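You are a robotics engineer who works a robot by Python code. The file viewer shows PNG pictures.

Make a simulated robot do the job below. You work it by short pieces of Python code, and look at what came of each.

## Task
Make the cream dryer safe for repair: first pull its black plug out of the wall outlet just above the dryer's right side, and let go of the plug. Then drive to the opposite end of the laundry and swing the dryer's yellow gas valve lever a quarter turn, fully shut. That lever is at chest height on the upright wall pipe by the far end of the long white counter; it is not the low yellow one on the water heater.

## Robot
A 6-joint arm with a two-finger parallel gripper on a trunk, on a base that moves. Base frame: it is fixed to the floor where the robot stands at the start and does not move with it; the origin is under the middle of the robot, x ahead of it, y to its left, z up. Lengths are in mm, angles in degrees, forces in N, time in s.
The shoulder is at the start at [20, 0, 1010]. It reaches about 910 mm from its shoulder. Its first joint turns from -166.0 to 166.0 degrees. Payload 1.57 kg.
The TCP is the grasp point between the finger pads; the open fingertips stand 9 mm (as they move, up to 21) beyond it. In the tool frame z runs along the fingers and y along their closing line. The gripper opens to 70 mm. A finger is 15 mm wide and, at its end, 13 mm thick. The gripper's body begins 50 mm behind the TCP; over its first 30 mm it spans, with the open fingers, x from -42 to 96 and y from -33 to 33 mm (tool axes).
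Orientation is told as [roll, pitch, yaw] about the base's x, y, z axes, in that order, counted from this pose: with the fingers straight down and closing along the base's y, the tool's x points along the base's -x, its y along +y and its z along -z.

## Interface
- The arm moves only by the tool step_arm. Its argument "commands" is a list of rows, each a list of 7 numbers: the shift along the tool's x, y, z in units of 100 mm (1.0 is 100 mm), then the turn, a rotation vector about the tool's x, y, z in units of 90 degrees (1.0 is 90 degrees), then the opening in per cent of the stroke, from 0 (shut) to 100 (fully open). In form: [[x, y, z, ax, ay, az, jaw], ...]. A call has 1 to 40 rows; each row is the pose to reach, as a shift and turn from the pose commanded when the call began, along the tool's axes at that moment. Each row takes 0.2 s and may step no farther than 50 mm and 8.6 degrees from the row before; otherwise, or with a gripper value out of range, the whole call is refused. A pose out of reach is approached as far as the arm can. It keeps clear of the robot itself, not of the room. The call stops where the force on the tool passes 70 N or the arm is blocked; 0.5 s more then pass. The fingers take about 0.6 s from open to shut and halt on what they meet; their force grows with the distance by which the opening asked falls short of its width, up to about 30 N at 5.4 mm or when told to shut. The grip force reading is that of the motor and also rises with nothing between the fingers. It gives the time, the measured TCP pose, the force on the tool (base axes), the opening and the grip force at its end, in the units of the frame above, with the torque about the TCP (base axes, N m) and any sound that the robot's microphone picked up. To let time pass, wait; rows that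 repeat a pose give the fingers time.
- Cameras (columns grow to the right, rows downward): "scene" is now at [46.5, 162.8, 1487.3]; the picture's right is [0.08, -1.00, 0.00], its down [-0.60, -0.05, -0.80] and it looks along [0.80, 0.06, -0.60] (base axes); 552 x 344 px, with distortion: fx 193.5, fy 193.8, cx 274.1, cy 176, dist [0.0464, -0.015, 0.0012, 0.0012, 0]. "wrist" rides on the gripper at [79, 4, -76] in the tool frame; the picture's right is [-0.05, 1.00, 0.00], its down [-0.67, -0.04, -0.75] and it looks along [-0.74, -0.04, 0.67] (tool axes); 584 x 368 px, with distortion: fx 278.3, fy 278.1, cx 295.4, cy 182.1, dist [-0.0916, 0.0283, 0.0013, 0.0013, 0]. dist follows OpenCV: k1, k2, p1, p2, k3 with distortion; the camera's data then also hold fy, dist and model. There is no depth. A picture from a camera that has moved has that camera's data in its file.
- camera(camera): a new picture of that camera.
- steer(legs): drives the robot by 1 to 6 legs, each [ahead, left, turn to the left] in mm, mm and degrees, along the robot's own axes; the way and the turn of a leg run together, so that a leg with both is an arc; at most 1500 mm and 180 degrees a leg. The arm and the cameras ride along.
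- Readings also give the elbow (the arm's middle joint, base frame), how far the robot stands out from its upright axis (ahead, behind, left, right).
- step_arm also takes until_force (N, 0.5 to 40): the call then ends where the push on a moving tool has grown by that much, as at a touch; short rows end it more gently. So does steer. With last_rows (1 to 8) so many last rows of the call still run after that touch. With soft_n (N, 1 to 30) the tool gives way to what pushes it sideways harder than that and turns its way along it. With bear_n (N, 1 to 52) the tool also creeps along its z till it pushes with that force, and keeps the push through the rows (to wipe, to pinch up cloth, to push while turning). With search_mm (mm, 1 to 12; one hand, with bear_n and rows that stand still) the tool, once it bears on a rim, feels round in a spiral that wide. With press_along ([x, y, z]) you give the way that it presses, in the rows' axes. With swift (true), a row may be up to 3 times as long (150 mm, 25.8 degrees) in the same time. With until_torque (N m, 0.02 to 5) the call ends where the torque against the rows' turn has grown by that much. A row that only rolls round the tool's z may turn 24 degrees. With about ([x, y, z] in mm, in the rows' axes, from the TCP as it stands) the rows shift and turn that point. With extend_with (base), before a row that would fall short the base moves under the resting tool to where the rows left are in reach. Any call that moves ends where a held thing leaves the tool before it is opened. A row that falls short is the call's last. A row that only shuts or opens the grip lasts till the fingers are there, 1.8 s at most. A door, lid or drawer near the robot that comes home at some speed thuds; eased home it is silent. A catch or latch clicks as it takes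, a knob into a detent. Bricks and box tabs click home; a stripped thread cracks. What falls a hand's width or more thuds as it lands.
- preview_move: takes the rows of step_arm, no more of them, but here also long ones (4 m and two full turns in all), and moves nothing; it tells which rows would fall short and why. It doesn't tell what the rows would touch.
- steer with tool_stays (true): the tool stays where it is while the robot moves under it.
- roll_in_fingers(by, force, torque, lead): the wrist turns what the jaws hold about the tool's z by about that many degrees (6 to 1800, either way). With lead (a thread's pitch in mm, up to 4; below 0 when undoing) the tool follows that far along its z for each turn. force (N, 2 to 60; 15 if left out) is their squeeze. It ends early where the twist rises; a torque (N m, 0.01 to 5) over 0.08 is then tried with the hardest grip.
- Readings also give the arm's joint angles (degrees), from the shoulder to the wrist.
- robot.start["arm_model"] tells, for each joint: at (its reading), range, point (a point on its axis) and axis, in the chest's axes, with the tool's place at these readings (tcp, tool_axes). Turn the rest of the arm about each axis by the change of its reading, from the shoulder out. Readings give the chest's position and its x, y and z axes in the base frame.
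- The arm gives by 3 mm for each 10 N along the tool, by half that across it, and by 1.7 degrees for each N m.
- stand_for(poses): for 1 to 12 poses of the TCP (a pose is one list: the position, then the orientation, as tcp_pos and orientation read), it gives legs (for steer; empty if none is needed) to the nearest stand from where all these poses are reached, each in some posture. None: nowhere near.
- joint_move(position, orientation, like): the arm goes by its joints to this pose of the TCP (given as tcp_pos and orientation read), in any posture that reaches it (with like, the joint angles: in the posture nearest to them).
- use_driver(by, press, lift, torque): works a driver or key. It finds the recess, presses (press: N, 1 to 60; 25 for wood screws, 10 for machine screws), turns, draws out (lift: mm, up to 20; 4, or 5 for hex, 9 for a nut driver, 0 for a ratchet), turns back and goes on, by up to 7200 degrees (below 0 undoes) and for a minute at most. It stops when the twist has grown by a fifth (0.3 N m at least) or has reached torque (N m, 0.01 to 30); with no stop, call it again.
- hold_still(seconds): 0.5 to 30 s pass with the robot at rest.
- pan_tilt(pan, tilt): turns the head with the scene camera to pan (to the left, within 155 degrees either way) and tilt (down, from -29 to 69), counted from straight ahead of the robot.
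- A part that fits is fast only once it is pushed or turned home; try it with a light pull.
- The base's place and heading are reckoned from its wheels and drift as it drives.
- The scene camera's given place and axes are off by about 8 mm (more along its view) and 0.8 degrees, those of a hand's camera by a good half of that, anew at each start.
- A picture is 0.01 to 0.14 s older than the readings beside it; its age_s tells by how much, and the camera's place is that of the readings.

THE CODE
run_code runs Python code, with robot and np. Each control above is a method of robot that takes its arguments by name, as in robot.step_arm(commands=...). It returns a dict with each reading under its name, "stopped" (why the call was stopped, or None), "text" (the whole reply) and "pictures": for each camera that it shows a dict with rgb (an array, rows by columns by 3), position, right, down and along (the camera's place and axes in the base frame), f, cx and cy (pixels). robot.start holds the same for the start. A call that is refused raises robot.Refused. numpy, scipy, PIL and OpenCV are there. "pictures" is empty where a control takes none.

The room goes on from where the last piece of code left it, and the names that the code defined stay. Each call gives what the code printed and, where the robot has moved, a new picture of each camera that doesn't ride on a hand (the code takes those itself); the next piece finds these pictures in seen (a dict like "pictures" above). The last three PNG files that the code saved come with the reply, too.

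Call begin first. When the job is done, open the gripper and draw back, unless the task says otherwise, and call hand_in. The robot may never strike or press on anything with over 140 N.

Request:
begin()

```text
The code runs in /workdir/runs/start0.
time: 0.0
tcp_pos: [337.8, -149.0, 1231.8]
orientation: [-0.1, -0.1, 0.0]
contact_force: [0.2, 0.5, -0.2]
ft_torque: [-0.03, 0.0, -0.01]
gripper_width: 69.6
gripper_force: 0.0
joint angles: [25.2, -6.9, 0.0, 95.4, 0.0, 91.4, -25.2]
elbow: [14.4, -0.4, 1373.8]
robot x, y, heading: [1.8, 1.0, -0.0]
stands out: [390.0, 364.0, 327.0, 326.0]
chest position: [2.1, 0.9, 1012.9]
chest axes: [[1.0, 0.0, -0.0007], [0.0, 1.0, -0.0004], [0.0007, 0.0004, 1.0]]
head pan, tilt: [4.5, 36.8]
at 0 s; pictures: scene
```

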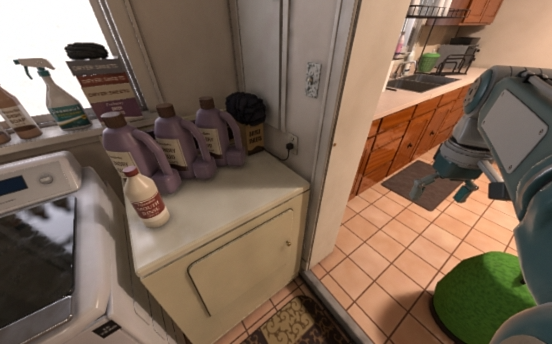

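```python
import cv2, json
from PIL import Image
s=robot.start
print({k:v for k,v in s.items() if k not in('pictures',)})
print({k:{kk:vv for kk,vv in v.items() if kk!='rgb'} for k,v in s['pictures'].items()})
def save(p,name,sc=2,crop=None):
    im=p['rgb']
    if crop is not None:
        x0,y0,x1,y1=crop; im=im[y0:y1,x0:x1]
    im=cv2.resize(np.ascontiguousarray(im),None,fx=sc,fy=sc,interpolation=cv2.INTER_CUBIC)
    Image.fromarray(im).save(name)
save(s['pictures']['scene'],'a.png',3)
w=robot.camera(camera='wrist')
print(w['text'])
save(w['pictures']['wrist'],'w.png',2)
```

```text
{'stopped': None, 'text': 'time: 0.0\ntcp_pos: [337.8, -149.0, 1231.8]\norientation: [-0.1, -0.1, 0.0]\ncontact_force: [0.2, 0.5, -0.2]\nft_torque: [-0.03, 0.0, -0.01]\ngripper_width: 69.6\ngripper_force: 0.0\njoint angles: [25.2, -6.9, 0.0, 95.4, 0.0, 91.4, -25.2]\nelbow: [14.4, -0.4, 1373.8]\nrobot x, y, heading: [1.8, 1.0, -0.0]\nstands out: [390.0, 364.0, 327.0, 326.0]\nchest position: [2.1, 0.9, 1012.9]\nchest axes: [[1.0, 0.0, -0.0007], [0.0, 1.0, -0.0004], [0.0007, 0.0004, 1.0]]\nhead pan, tilt: [4.5, 36.8]', 'time': 0.0, 'tcp_pos': [337.8, -149.0, 1231.8], 'orientation': [-0.1, -0.1, 0.0], 'contact_force': [0.2, 0.5, -0.2], 'ft_torque': [-0.03, 0.0, -0.01], 'gripper_width': 69.6, 'gripper_force': 0.0, 'joint angles': [25.2, -6.9, 0.0, 95.4, 0.0, 91.4, -25.2], 'elbow': [14.4, -0.4, 1373.8], 'robot x, y, heading': [1.8, 1.0, -0.0], 'stands out': [390.0, 364.0, 327.0, 326.0], 'chest position': [2.1, 0.9, 1012.9], 'chest axes': [[1.0, 0.0, -0.0007], [0.0, 1.0, -0.0004], [0.0007, 0.0004, 1.0]], 'head pan, tilt': [4.5, 36.8], 'arm_model': {'at': [25.22, -6.86, 0.0, 95.43, -0.02, 91.37, -25.22], 'range': [[-164.0, 164.0], [-84.0, 118.0], [0.0, 0.0], [2.0, 147.0], [-164.0, 164.0], [-115.0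, 115.0], [-172.0, 172.0]], 'point': [[19.4, -0.4, -170.2], [19.3, -0.4, -2.7], [7.5, 5.1, 105.2], [14.1, 1.8, 361.4], [116.7, -46.6, 402.4], [336.8, -150.3, 408.5], [336.9, -150.3, 338.5]], 'axis': [[0.0007, 0.0004, -1.0], [0.426, 0.9047, 0.0007], [0.0, 0.0, 0.0], [0.426, 0.9047, 0.0007], [0.9044, -0.4259, 0.0254], [0.426, 0.9047, 0.0003], [0.0016, -0.0004, -1.0]], 'slides': [False, False, False, False, False, False, False], 'tcp': [337.1, -150.3, 217.4], 'tool_axes': [[-1.0, 0.0, -0.0016], [0.0, 1.0, -0.0004], [0.0016, -0.0004, -1.0]]}}
{'scene': {'position': array([  46.5,  162.8, 1487.3]), 'right': array([ 7.78e-02, -9.97e-01,  4.00e-04]), 'down': array([-0.5971, -0.0469, -0.8008]), 'along': array([ 0.7984,  0.0621, -0.5989]), 'f': 193.5, 'cx': 274.1, 'cy': 176.0, 'fy': 193.8, 'dist': array([ 0.0464, -0.015 ,  0.0012,  0.0012,  0.    ]), 'model': 'radial', 'age_s': 0.038}, 'wrist': {'position': array([ 259.8, -144.6, 1309.1]), 'right': array([ 5.340e-02,  9.986e-01, -9.000e-04]), 'down': array([ 0.6656, -0.0349,  0.7455]), 'along': array([ 0.7444, -0.0404, -0.6665]), 'f': 278.3, 'cx': 295.4, 'cy': 182.1, 'fy': 278.1, 'dist': array([-0.0916,  0.0283,  0.0013,  0.0013,  0.    ]), 'model': 'radial', 'age_s': 0.017}}
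taken
at 0 s; pictures: a.png, w.png
```

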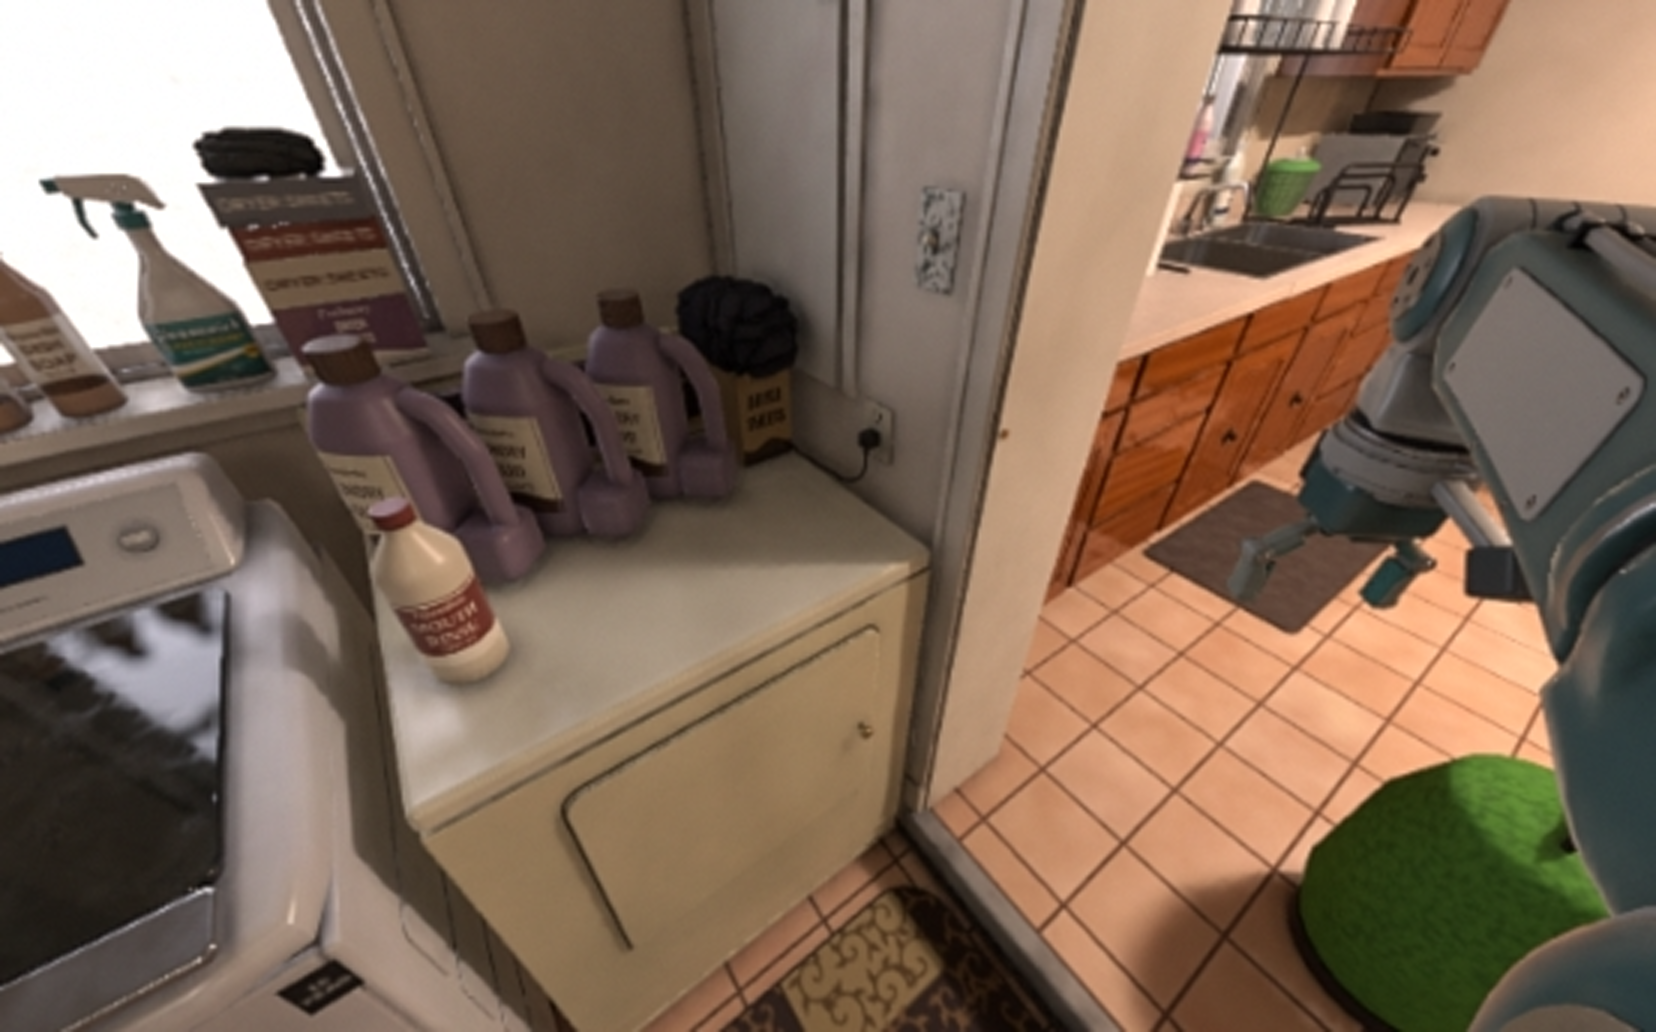

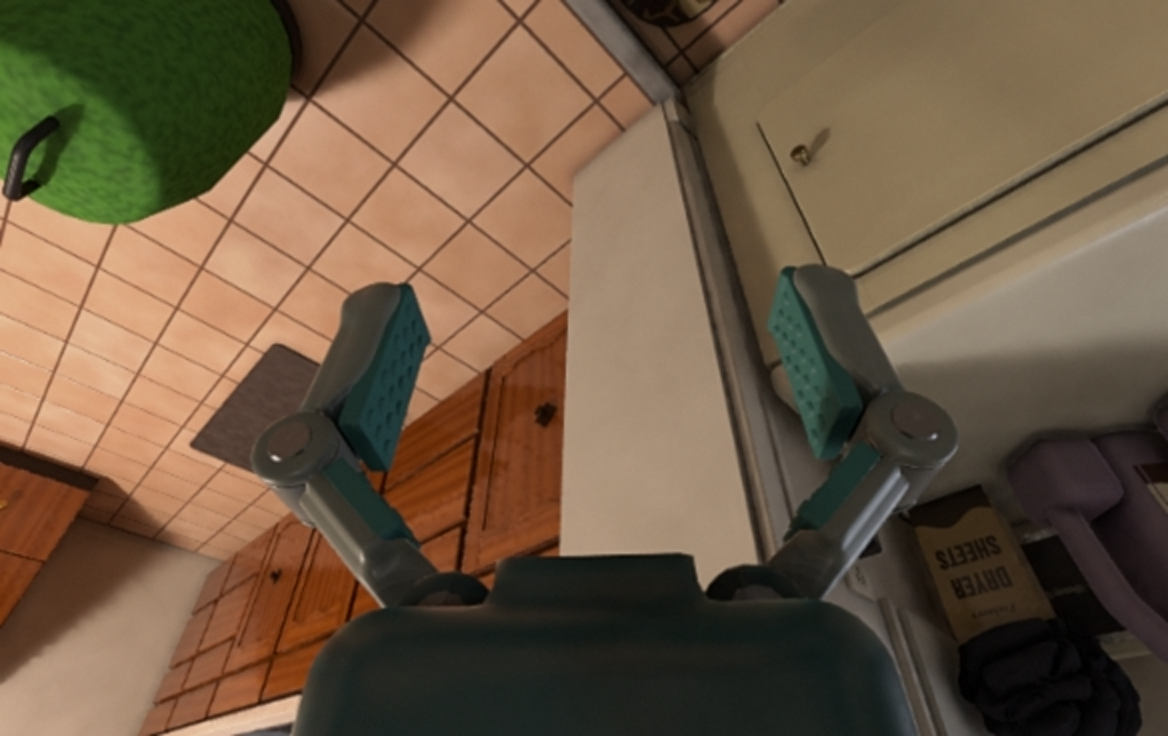

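```python
def ray(p,u,v):
    K=np.array([[p['f'],0,p['cx']],[0,p['fy'],p['cy']],[0,0,1.]])
    x,y=cv2.undistortPointsIter(np.array([[[u,v]]],float),K,np.array(p['dist'],float),None,None,(3,100,1e-9))[0,0]
    d=np.array(p['right'])*x+np.array(p['down'])*y+np.array(p['along'])
    return np.array(p['position'],float),d/np.linalg.norm(d)
def onz(p,u,v,z=0):
    o,d=ray(p,u,v); return o+d*(z-o[2])/d[2]
def proj(p,P):
    P=np.atleast_2d(np.array(P,float))-p['position']
    R=np.array([p['right'],p['down'],p['along']])
    K=np.array([[p['f'],0,p['cx']],[0,p['fy'],p['cy']],[0,0,1.]])
    return cv2.projectPoints(P@R.T,np.zeros(3),np.zeros(3),K,np.array(p['dist'],float))[0][:,0]
def tri(obs):
    A=np.zeros((3,3));b=np.zeros(3);rs=[]
    for p,u,v in obs:
        o,d=ray(p,u,v);M=np.eye(3)-np.outer(d,d);A+=M;b+=M@o;rs.append((o,M))
    X=np.linalg.solve(A,b)
    return X,[round(float(np.linalg.norm(M@(X-o))),1) for o,M in rs]
np.set_printoptions(precision=1,suppress=True)
P0=s['pictures']['scene']; W0=w['pictures']['wrist']
pans={}
for a in [60,110,155,-150,-100,-50]:
    r=robot.pan_tilt(pan=a,tilt=30)
    pans[a]=r['pictures']['scene'] if 'scene' in r['pictures'] else robot.camera(camera='scene')['pictures']['scene']
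    print(a,pans[a]['position'],r['time'])
def mosaic(ps,name,sc=1.5,n=2):
    ims=[cv2.resize(p['rgb'],None,fx=sc,fy=sc,interpolation=cv2.INTER_CUBIC) for p in ps]
    while len(ims)%n: ims.append(ims[0]*0)
    Image.fromarray(np.vstack([np.hstack(ims[i:i+n]) for i in range(0,len(ims),n)])).save(name)
mosaic([pans[60],pans[110]],'a.png',2,1)
mosaic([pans[155],pans[-150]],'b.png',2,1)
mosaic([pans[-100],pans[-50]],'c.png',2,1)
```

```text
60 [  -3.5  251.1 1499.5] 1.6
110 [ -97.1  259.5 1499.4] 3.2
155 [-159.9  202.  1499.6] 4.8
-150 [-154.8   99.  1500.1] 9.3
-100 [ -78.1   46.  1500.4] 10.9
-50 [  11.8   70.3 1500.4] 12.5
at 12 s; pictures: scene, a.png, b.png, c.png
```

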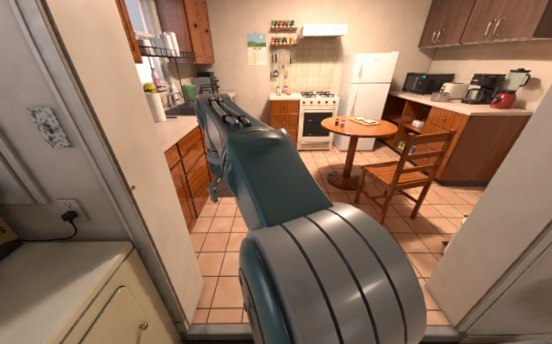

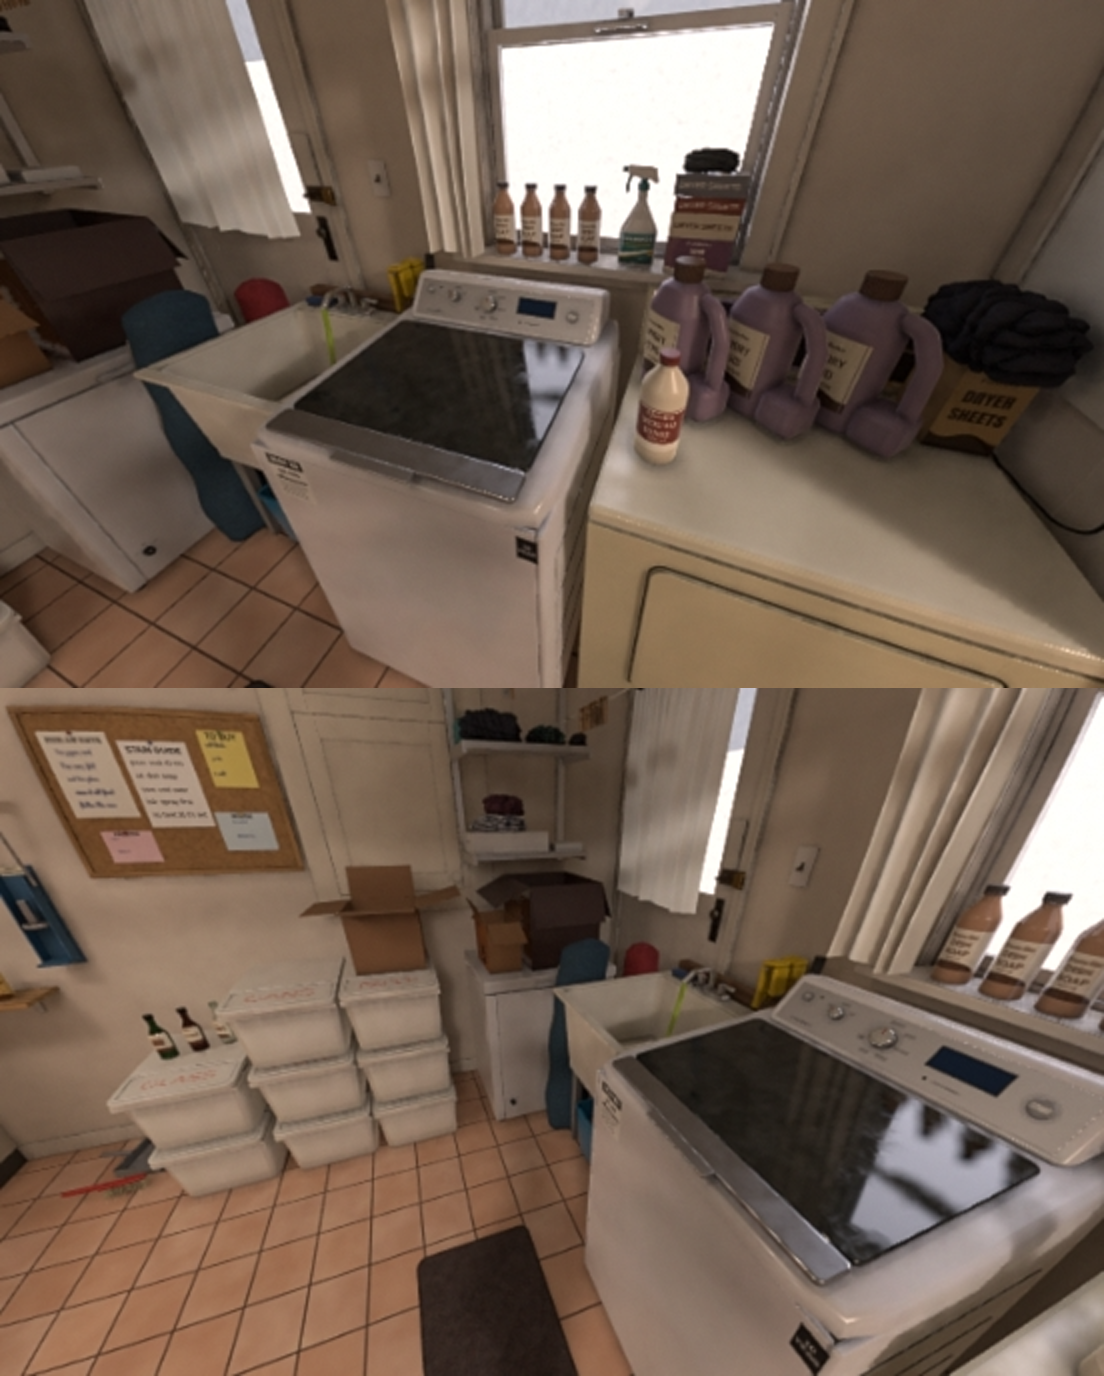

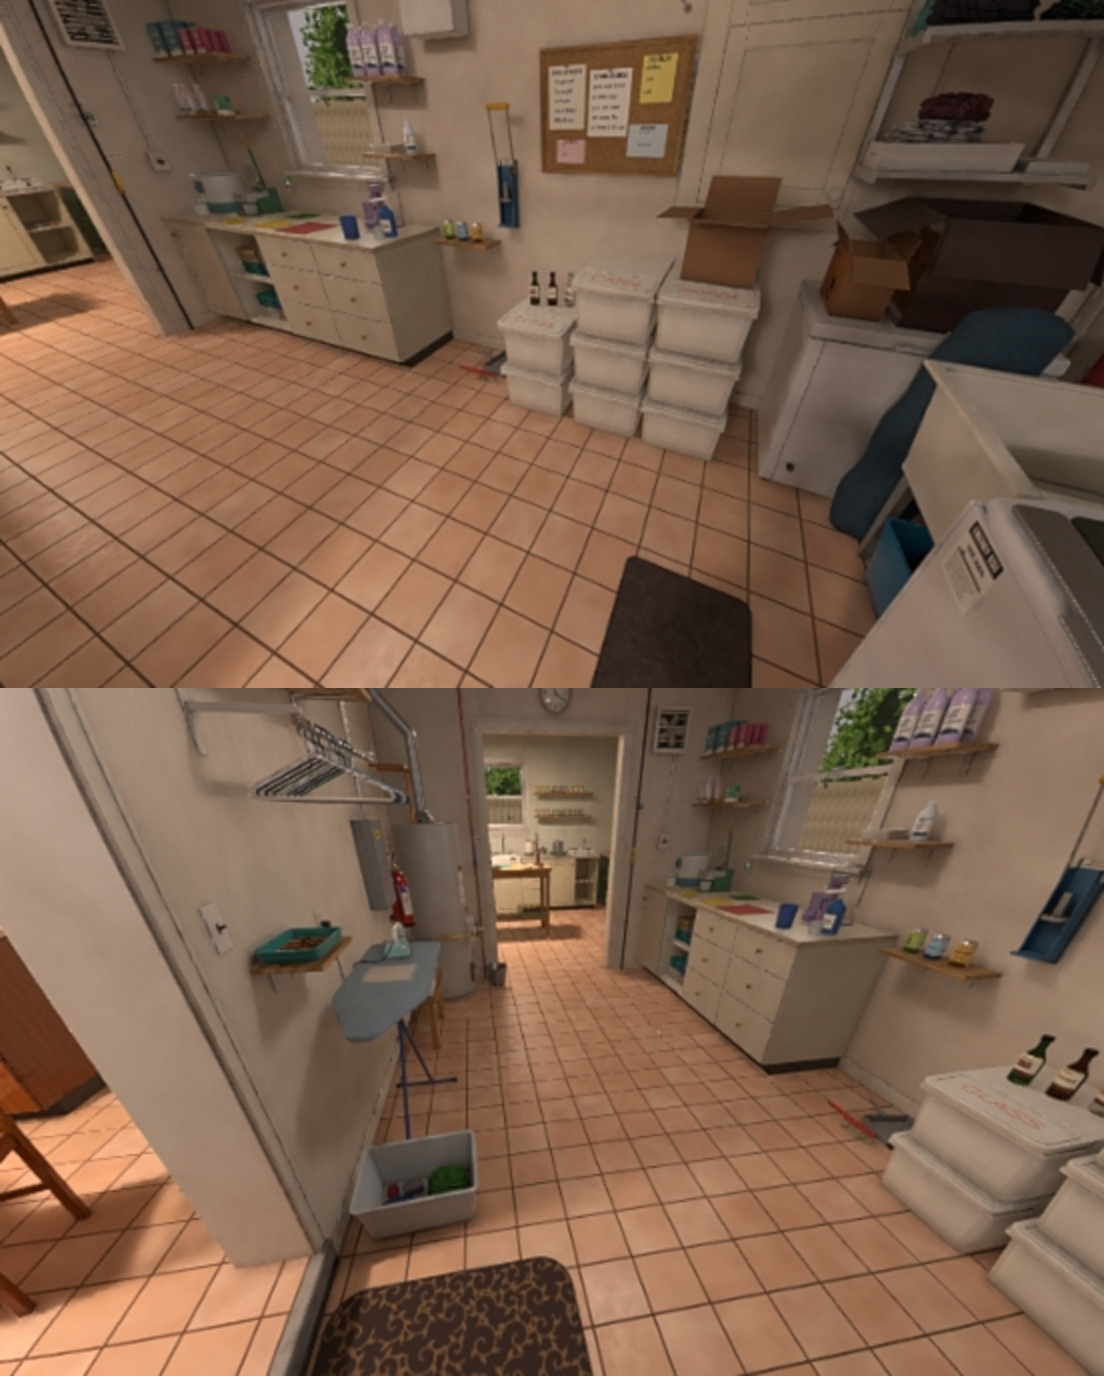

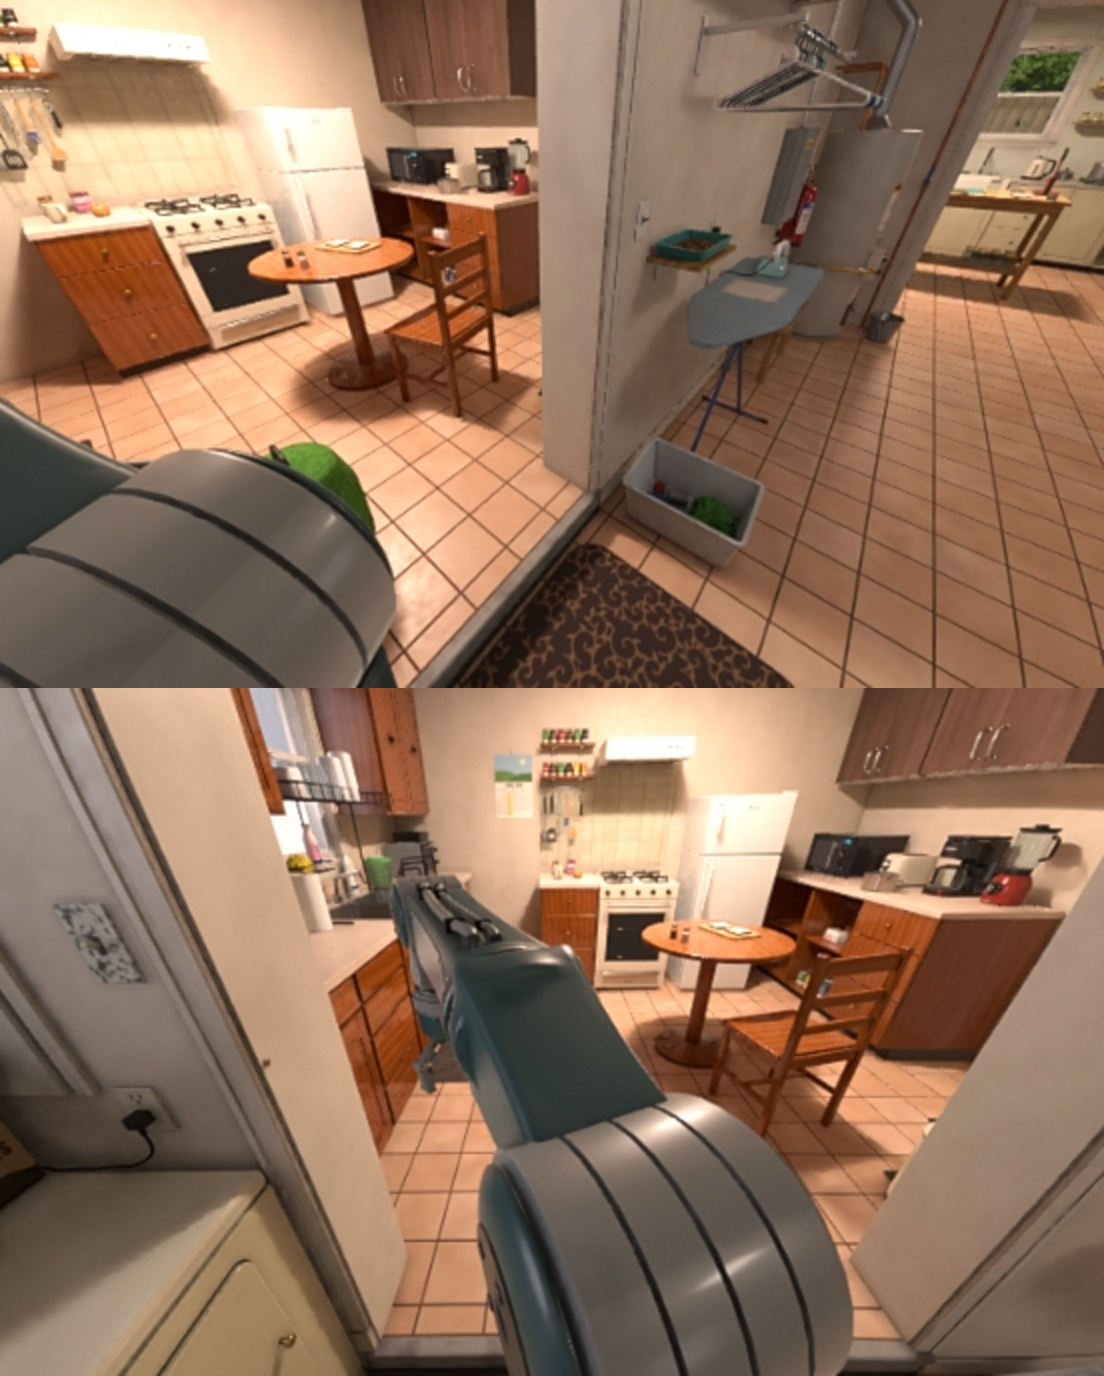

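```python
Pm=pans[-50]
print('plug',tri([(P0,289,145.7),(Pm,69.3,215.8)]))
print('dryer FR corner',tri([(P0,310,185),(Pm,131,243)]))
print('dryer FL corner',tri([(P0,137,272),(pans[60],294,254)]))
print('jamb floor',onz(P0,303,272),onz(Pm,186,332),onz(Pm,461,332),onz(pans[-100],299,250),onz(pans[-150],166,278))
print('dryer foot',onz(P0,297,276))
def floormap(ps,x0,x1,y0,y1,res=5,z=0):
    xs=np.arange(x0,x1,res);ys=np.arange(y1,y0,-res)
    X,Y=np.meshgrid(xs,ys);Pt=np.stack([X,Y,np.full_like(X,z)],-1).reshape(-1,3).astype(float)
    out=np.zeros((len(ys),len(xs),3),np.uint8);best=np.full(X.shape,-1.)
    for p in ps:
        Q=(Pt-p['position'])@np.array([p['right'],p['down'],p['along']]).T
        zz=np.maximum(Q[:,2],1e-3);x=Q[:,0]/zz;y=Q[:,1]/zz;r2=x*x+y*y
        k1,k2,p1,p2,k3=p['dist'];f=1+k1*r2+k2*r2*r2
        u=p['f']*(x*f+2*p1*x*y+p2*(r2+2*x*x))+p['cx'];v=p['fy']*(y*f+p1*(r2+2*y*y)+2*p2*x*y)+p['cy']
        h,w_=p['rgb'].shape[:2]
        ok=(Q[:,2]>1)&(r2<3.2)&(u>=0)&(u<w_-1)&(v>=0)&(v<h-1)
        sc=np.where(ok,1/(1+x*x),-1).reshape(X.shape)
        im=cv2.remap(p['rgb'],u.reshape(X.shape).astype(np.float32),v.reshape(X.shape).astype(np.float32),cv2.INTER_LINEAR)
        m=sc>np.maximum(best,0);out[m]=im[m];best[m]=sc[m]
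    for gx in range(int(np.ceil(x0/500))*500,x1,500):
        cv2.line(out,(int((gx-x0)/res),0),(int((gx-x0)/res),out.shape[0]),(0,255,255),1);cv2.putText(out,str(gx),(int((gx-x0)/res)+2,12),0,0.4,(255,255,0))
    for gy in range(int(np.ceil(y0/500))*500,y1,500):
        cv2.line(out,(0,int((y1-gy)/res)),(out.shape[1],int((y1-gy)/res)),(0,255,255),1);cv2.putText(out,str(gy),(2,int((y1-gy)/res)-2),0,0.4,(255,255,0))
    return out
Image.fromarray(floormap([P0]+list(pans.values()),-4500,1500,-3500,2500,5)).save('a.png')
save(Pm,'b.png',8,(30,180,150,270))
```

```text
plug (array([1404.4,  151.9,  769.1]), [1.3, 1.3])
dryer FR corner (array([1079.8,   -1.2,  652.5]), [1.6, 1.6])
dryer FL corner (array([446.1, 808.7, 608.9]), [6.8, 6.8])
jamb floor [824.3   1.2   0. ] [831.9 -28.5   0. ] [ -504.6 -1166.5     0. ] [ -519.4 -1120.4     0. ] [ -556.8 -1135.6    -0. ]
dryer foot [790.6  47.7   0. ]
at 12 s; pictures: a.png, b.png
```

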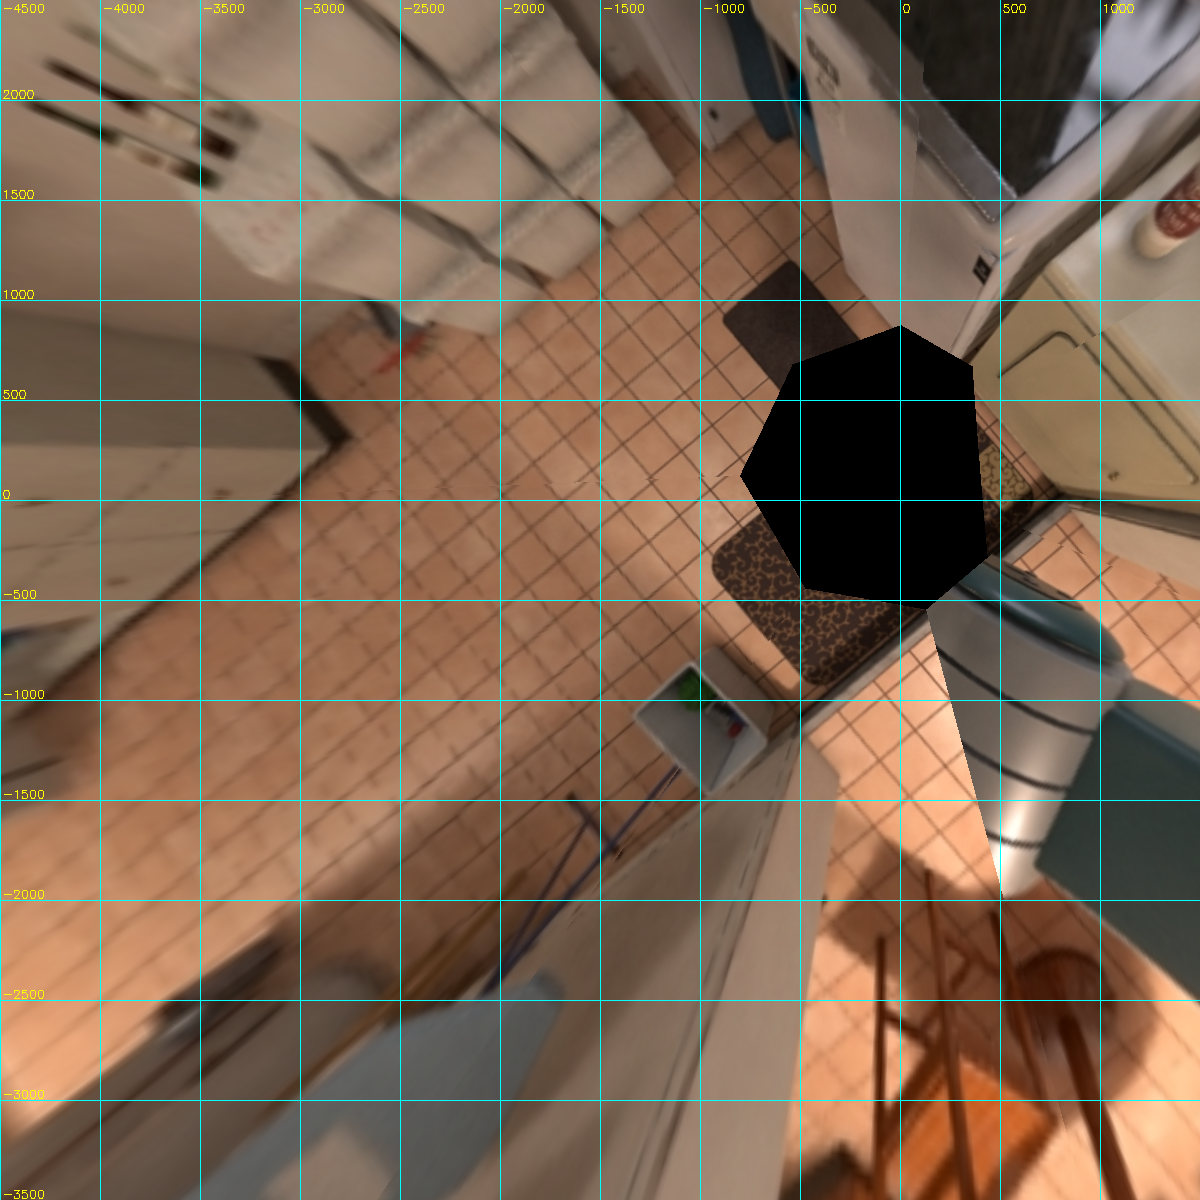

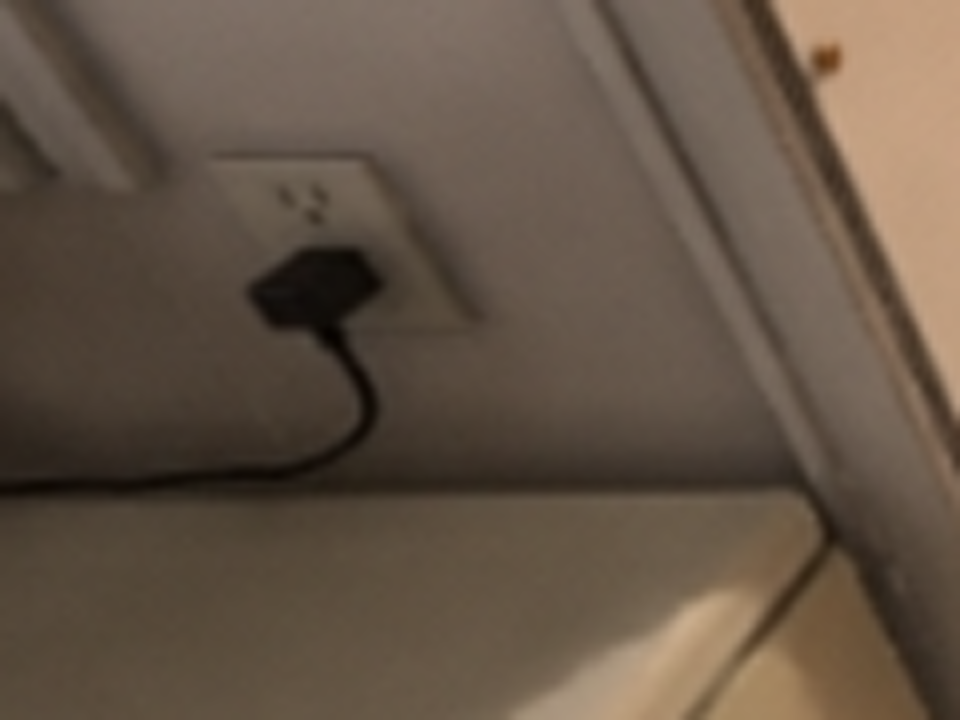

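```python
dn={}
for a in [-30,40,100,155]:
    r=robot.pan_tilt(pan=a,tilt=69)
    dn[a]=r['pictures']['scene'] if 'scene' in r['pictures'] else robot.camera(camera='scene')['pictures']['scene']
mosaic(list(dn.values()),'a.png',1.5,2)
Image.fromarray(floormap(list(dn.values()),-1200,1200,-1200,1400,2.5)).save('b.png')
print('FR',tri([(P0,310,185),(Pm,134,247),(W0,387,185)]))
print('knob',tri([(P0,288.3,243),(Pm,143,325.5),(W0,399.7,77)]))
print('foot',tri([(P0,303,272),(W0,335,52)]))
```

```text
FR (array([747.4,  35.5, 901.7]), [20.2, 17.7, 8.3])
knob (array([644.2, 120.9, 605.8]), [16.2, 14.8, 10.4])
foot (array([796.1,   5.7,  48.9]), [2.5, 2.5])
at 19 s; pictures: scene, a.png, b.png
```

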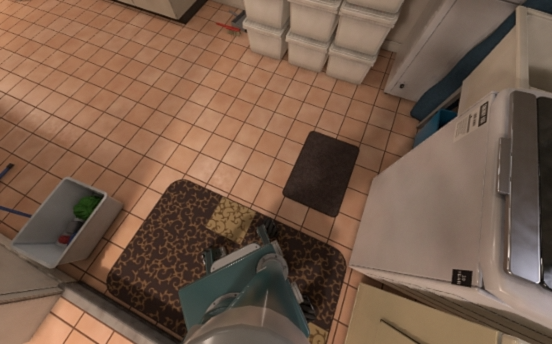

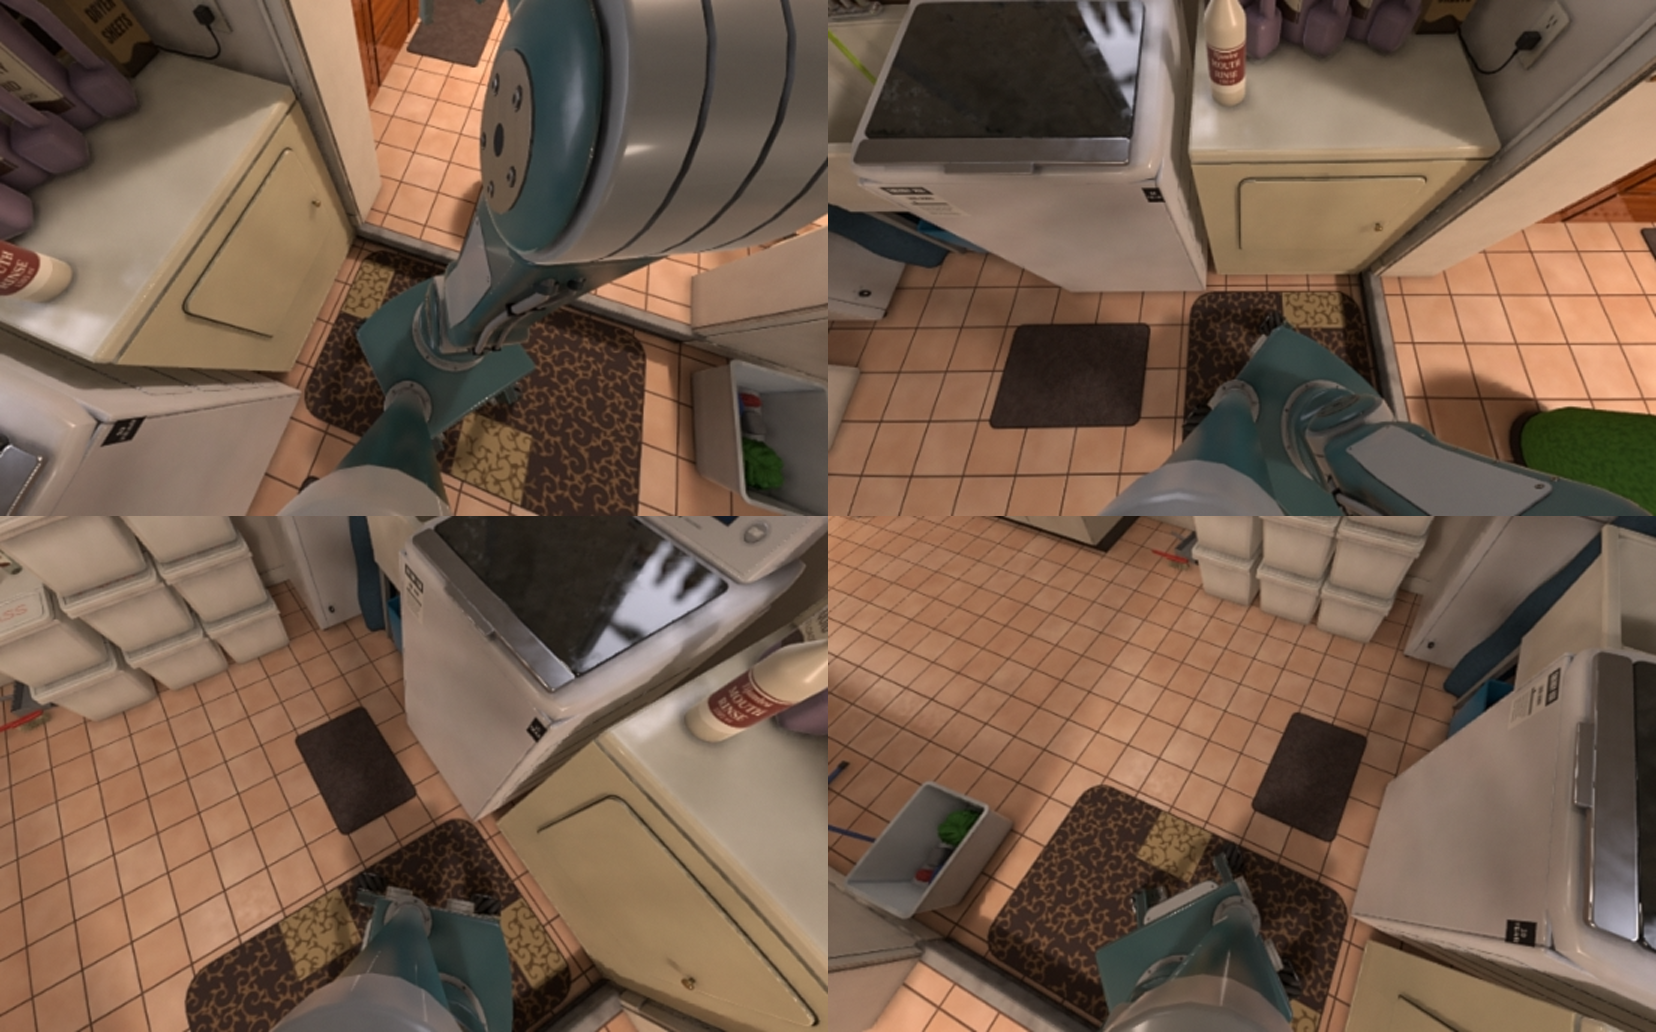

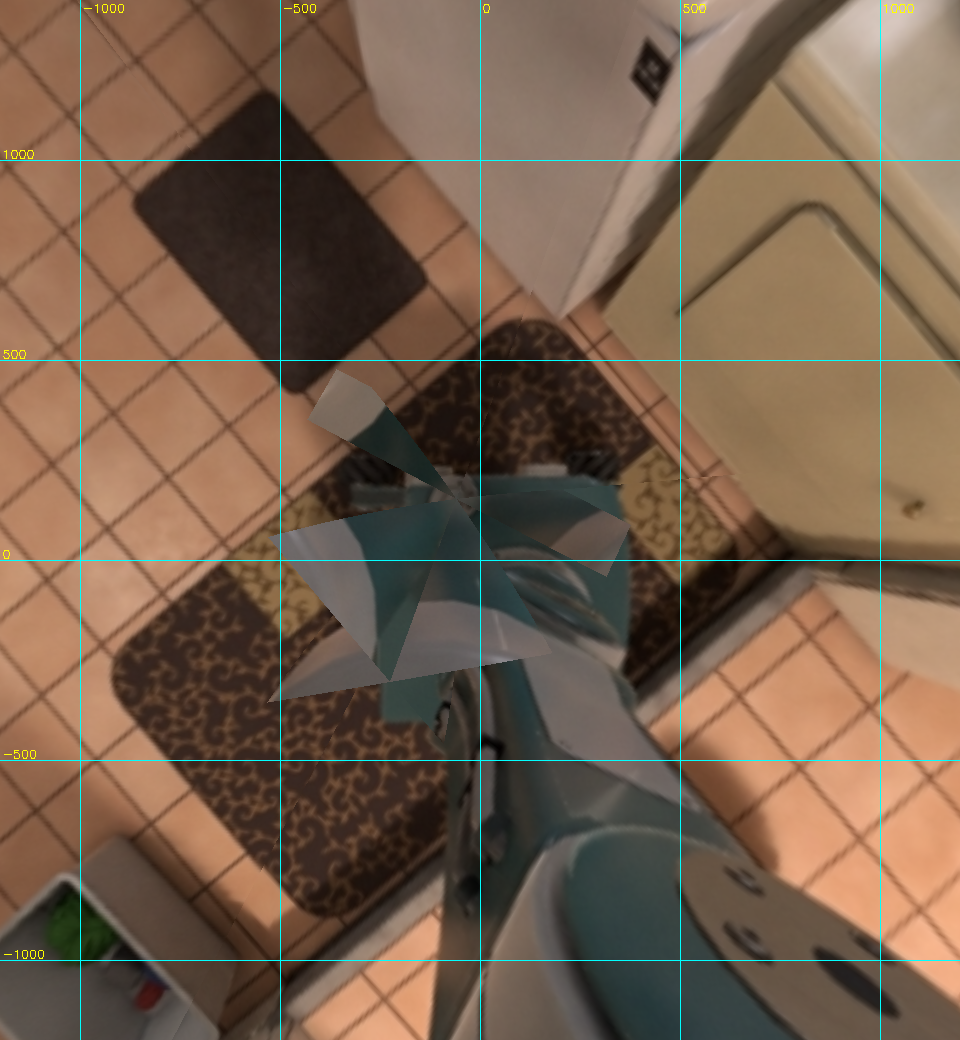

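```python
from scipy.spatial.transform import Rotation as Rot
R0=np.diag([-1.,1,-1])
def Rof(ori): return Rot.from_euler('xyz',ori,degrees=True).as_matrix()@R0
def oriof(R): return Rot.from_matrix(R@R0.T).as_euler('xyz',degrees=True)
def brief(r):
    print('t',r['time'],'stop',r['stopped'],'tcp',r['tcp_pos'],'ori',r['orientation'],'F',r['contact_force'],'T',r['ft_torque'],'w',r['gripper_width'],r['gripper_force'],'\n  q',r['joint angles'],'elbow',r['elbow'],'base',r['robot x, y, heading'])
    for l in r['text'].split('\n'):
        if any(k in l.lower() for k in('sound','hear','short','stop','click','thud')): print('  >>',l)
def scene(): return robot.camera(camera='scene')['pictures']['scene']
def wrist(): return robot.camera(camera='wrist')['pictures']['wrist']
robot.pan_tilt(pan=-20,tilt=40)
r=robot.steer(legs=[[0,0,40]]);brief(r);print(r['stands out'])
P1=scene();W1=wrist()
save(P1,'a.png',3);save(W1,'w.png',2)
```

```text
t 24.2 stop None tcp [354.9, 102.0, 1233.8] ori [-0.2, 0.0, 39.9] F [0.0, -0.8, -0.3] T [0.01, 0.02, -0.02] w 69.6 0.1 
  q [25.1, -6.9, 0.0, 95.2, -0.1, 91.6, -25.1] elbow [10.0, 12.0, 1374.0] base [-0.2, -0.3, 39.6]
[391.0, 369.0, 328.0, 330.0]
at 24 s; pictures: scene, a.png, w.png
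```

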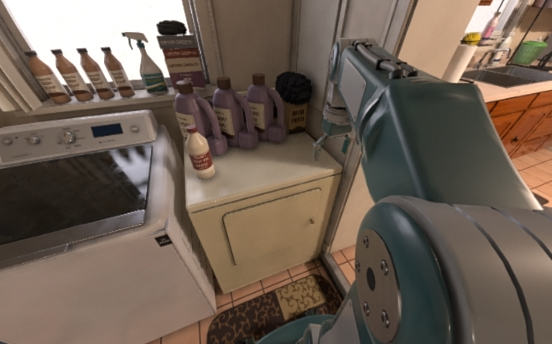

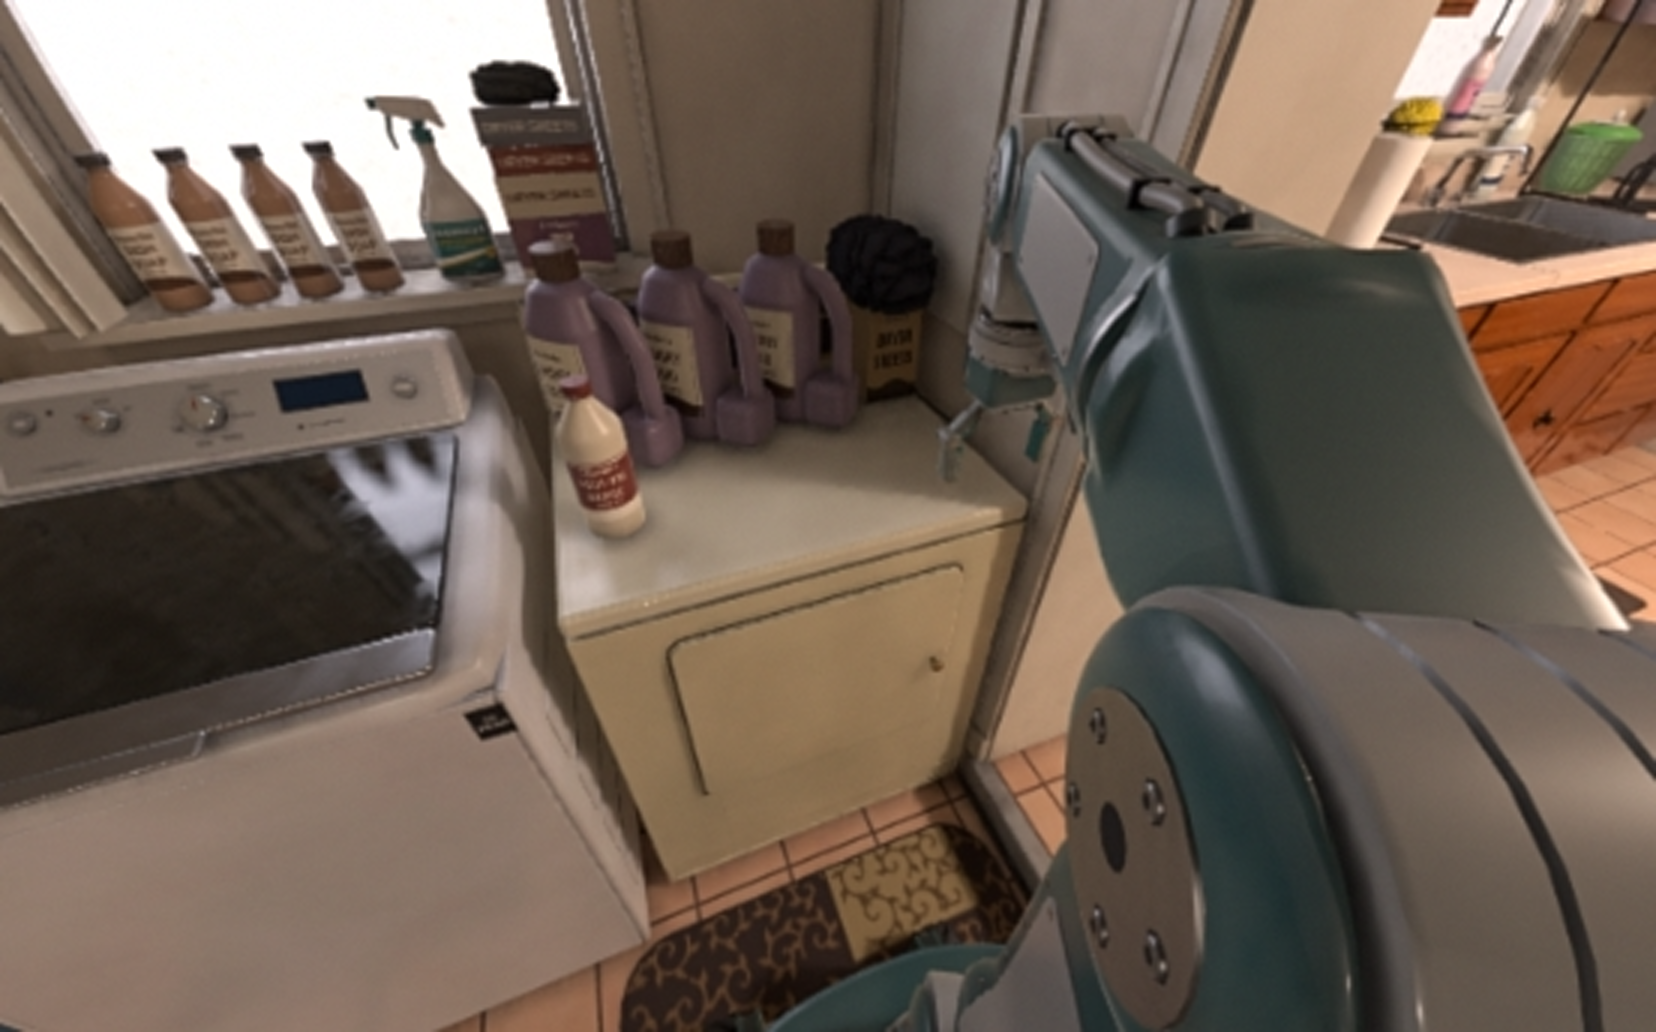

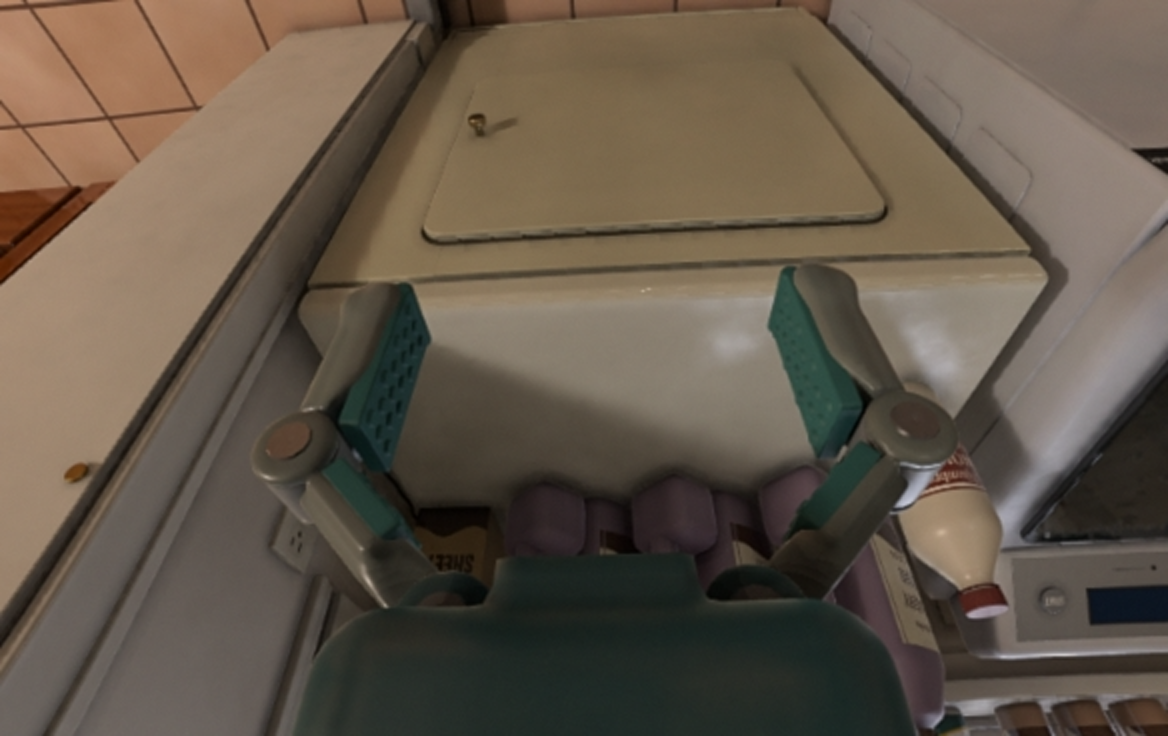

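```python
TH=np.radians(40.0)
U=np.array([np.cos(TH),np.sin(TH),0]);N=np.array([-np.sin(TH),np.cos(TH),0]);Z=np.array([0,0,1.])
RM=np.array([U,N,Z]).T
def rm(P): return RM.T@np.array(P,float)
def bs(P): return RM@np.array(P,float)
def T(name,obs):
    X,e=tri(obs);print(name,'room',rm(X),e);return X
T('FRseam',[(P0,309,189),(P1,342,172),(W1,154,144),(dn[40],443,105)])
T('FLseam',[(P0,139,277),(P1,191,212),(W1,514,127),(dn[40],246,106)])
T('knob',[(P0,288.3,243),(P1,311.7,220.7),(W1,238,61),(W0,399.7,77),(dn[40],366.5,151)])
T('rinse cap',[(P0,130,170),(P1,191,127),(W1,492,303)])
T('brass',[(P0,334,144.3),(Pm,133,187),(W1,38,235.7)])
T('upper socket',[(Pm,68,205),(W1,148,271),(dn[40],483,14)])
for nm,(u,v) in dict(b3front=(280,141),b2front=(250,149),box=(305,131),rinse=(206,178)).items():
    print(nm,rm(onz(P1,u,v,915)))
am=s['arm_model']
def fk(q,r):
    # returns joint points + tcp, tool axes in base frame
    C=np.array(r['chest axes']).T;c=np.array(r['chest position'])
    Rr=np.eye(3);t=np.zeros(3);pts=[]
    for i in range(7):
        p=np.array(am['point'][i]);a=np.array(am['axis'][i])
        pts.append(Rr@p+t)
        if np.linalg.norm(a)<.5: continue
        Ri=Rot.from_rotvec(a/np.linalg.norm(a)*np.radians(q[i]-am['at'][i])).as_matrix()
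        t=Rr@(p-Ri@p)+t;Rr=Rr@Ri
    tcp=Rr@np.array(am['tcp'])+t;Rt=Rr@np.array(am['tool_axes']).T
    return np.array([C@p+c for p in pts]),C@tcp+c,C@Rt
print(fk(r['joint angles'],r))
```

```text
FRseam room [ 650.1 -488.8  835.3] [4.1, 11.0, 7.9, 8.5]
FLseam room [591.4 250.6 901.4] [12.3, 2.5, 9.1, 6.2]
knob room [ 595.2 -319.9  566.5] [13.5, 12.6, 12.3, 8.2, 11.3]
rinse cap room [ 761.8  169.8 1159. ] [7.3, 6.5, 1.2]
brass room [ 625.7 -605.  1073.4] [13.1, 11.0, 9.7]
upper socket room [ 835.4 -526.1 1035.9] [20.1, 14.5, 16.7]
b3front [ 951.  -252.7  915. ]
b2front [927.2 -68.2 915. ]
box [1011.2 -443.9  915. ]
rinse [760.5 177.5 915. ]
(array([[  16.7,   13.4,  842.7],
       [  16.7,   13.5, 1010.2],
       [   4. ,   10.2, 1118.1],
       [  11.1,   12.1, 1374.3],
       [ 120.6,   40.9, 1415.8],
       [ 355.9,  103. , 1422.9],
       [ 356. ,  102.9, 1352.9]]), array([ 356.3,  102.8, 1231.8]), array([[-0.8, -0.6,  0. ],
       [-0.6,  0.8, -0. ],
       [-0. , -0. , -1. ]]))
at 24 s; pictures: none, as the robot has not moved
```

```python
last=r
def keep(r):
    global last
    last=r; return r
def pose(): return np.array(last['tcp_pos'],float),Rof(last['orientation'])
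def rows_to(P,R,jaw,step=40,astep=7,frm=None,hold=0):
    p0,Rc=frm if frm is not None else pose()
    d=Rc.T@(np.array(P,float)-p0);rv=Rot.from_matrix(Rc.T@R).as_rotvec(degrees=True)
    n=max(1,int(np.ceil(max(np.linalg.norm(d)/step,np.linalg.norm(rv)/astep))))
    rows=[[*(d*k/n/100),*(rv*k/n/90),jaw] for k in range(1,n+1)]
    rows+= [rows[-1]]*hold
    return [[float(x) for x in q] for q in rows]
def goto(P,R,jaw,step=40,astep=7,hold=0,**kw):
    r=keep(robot.step_arm(commands=rows_to(P,R,jaw,step,astep,hold=hold),**kw));brief(r);print('  room',rm(r['tcp_pos']));return r
def Rtool(z,y):
    z=np.array(z,float);z/=np.linalg.norm(z);y=np.array(y,float);y-=z*(y@z);y/=np.linalg.norm(y)
    return np.array([np.cross(y,z),y,z]).T
def Rplug(pitch,yaw=0):
    a=np.radians(pitch);b=np.radians(yaw)
    h=-N*np.cos(b)+U*np.sin(b)
    z=h*np.cos(a)-Z*np.sin(a)
    y=np.cross(z,Z)
    return Rtool(z,y)
print(Rplug(25))
r=keep(robot.steer(legs=[[175,-95,0]]));brief(r);print(r['stands out'],rm([*r['robot x, y, heading'][:2],0]))
pv=robot.preview_move(commands=rows_to(bs([740,-330,1100]),Rplug(25),100));print(pv['text'])
r2=robot.pan_tilt(pan=0,tilt=69);save(scene(),'a.png',3)
```

```text
[[ 0.3 -0.8  0.6]
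 [-0.3 -0.6 -0.7]
 [ 0.9  0.  -0.4]]
t 26.4 stop None tcp [552.3, 140.6, 1234.7] ori [0.1, 0.0, 39.8] F [0.2, -0.6, 0.2] T [0.0, -0.03, 0.02] w 69.6 0.0 
  q [25.2, -6.9, 0.0, 95.0, -0.1, 91.9, -25.2] elbow [206.1, 51.4, 1374.4] base [194.0, 39.6, 39.5]
[390.0, 350.0, 317.0, 335.0] [174.1 -94.4   0. ]
every row is in reach
at 28 s; pictures: scene, a.png
```

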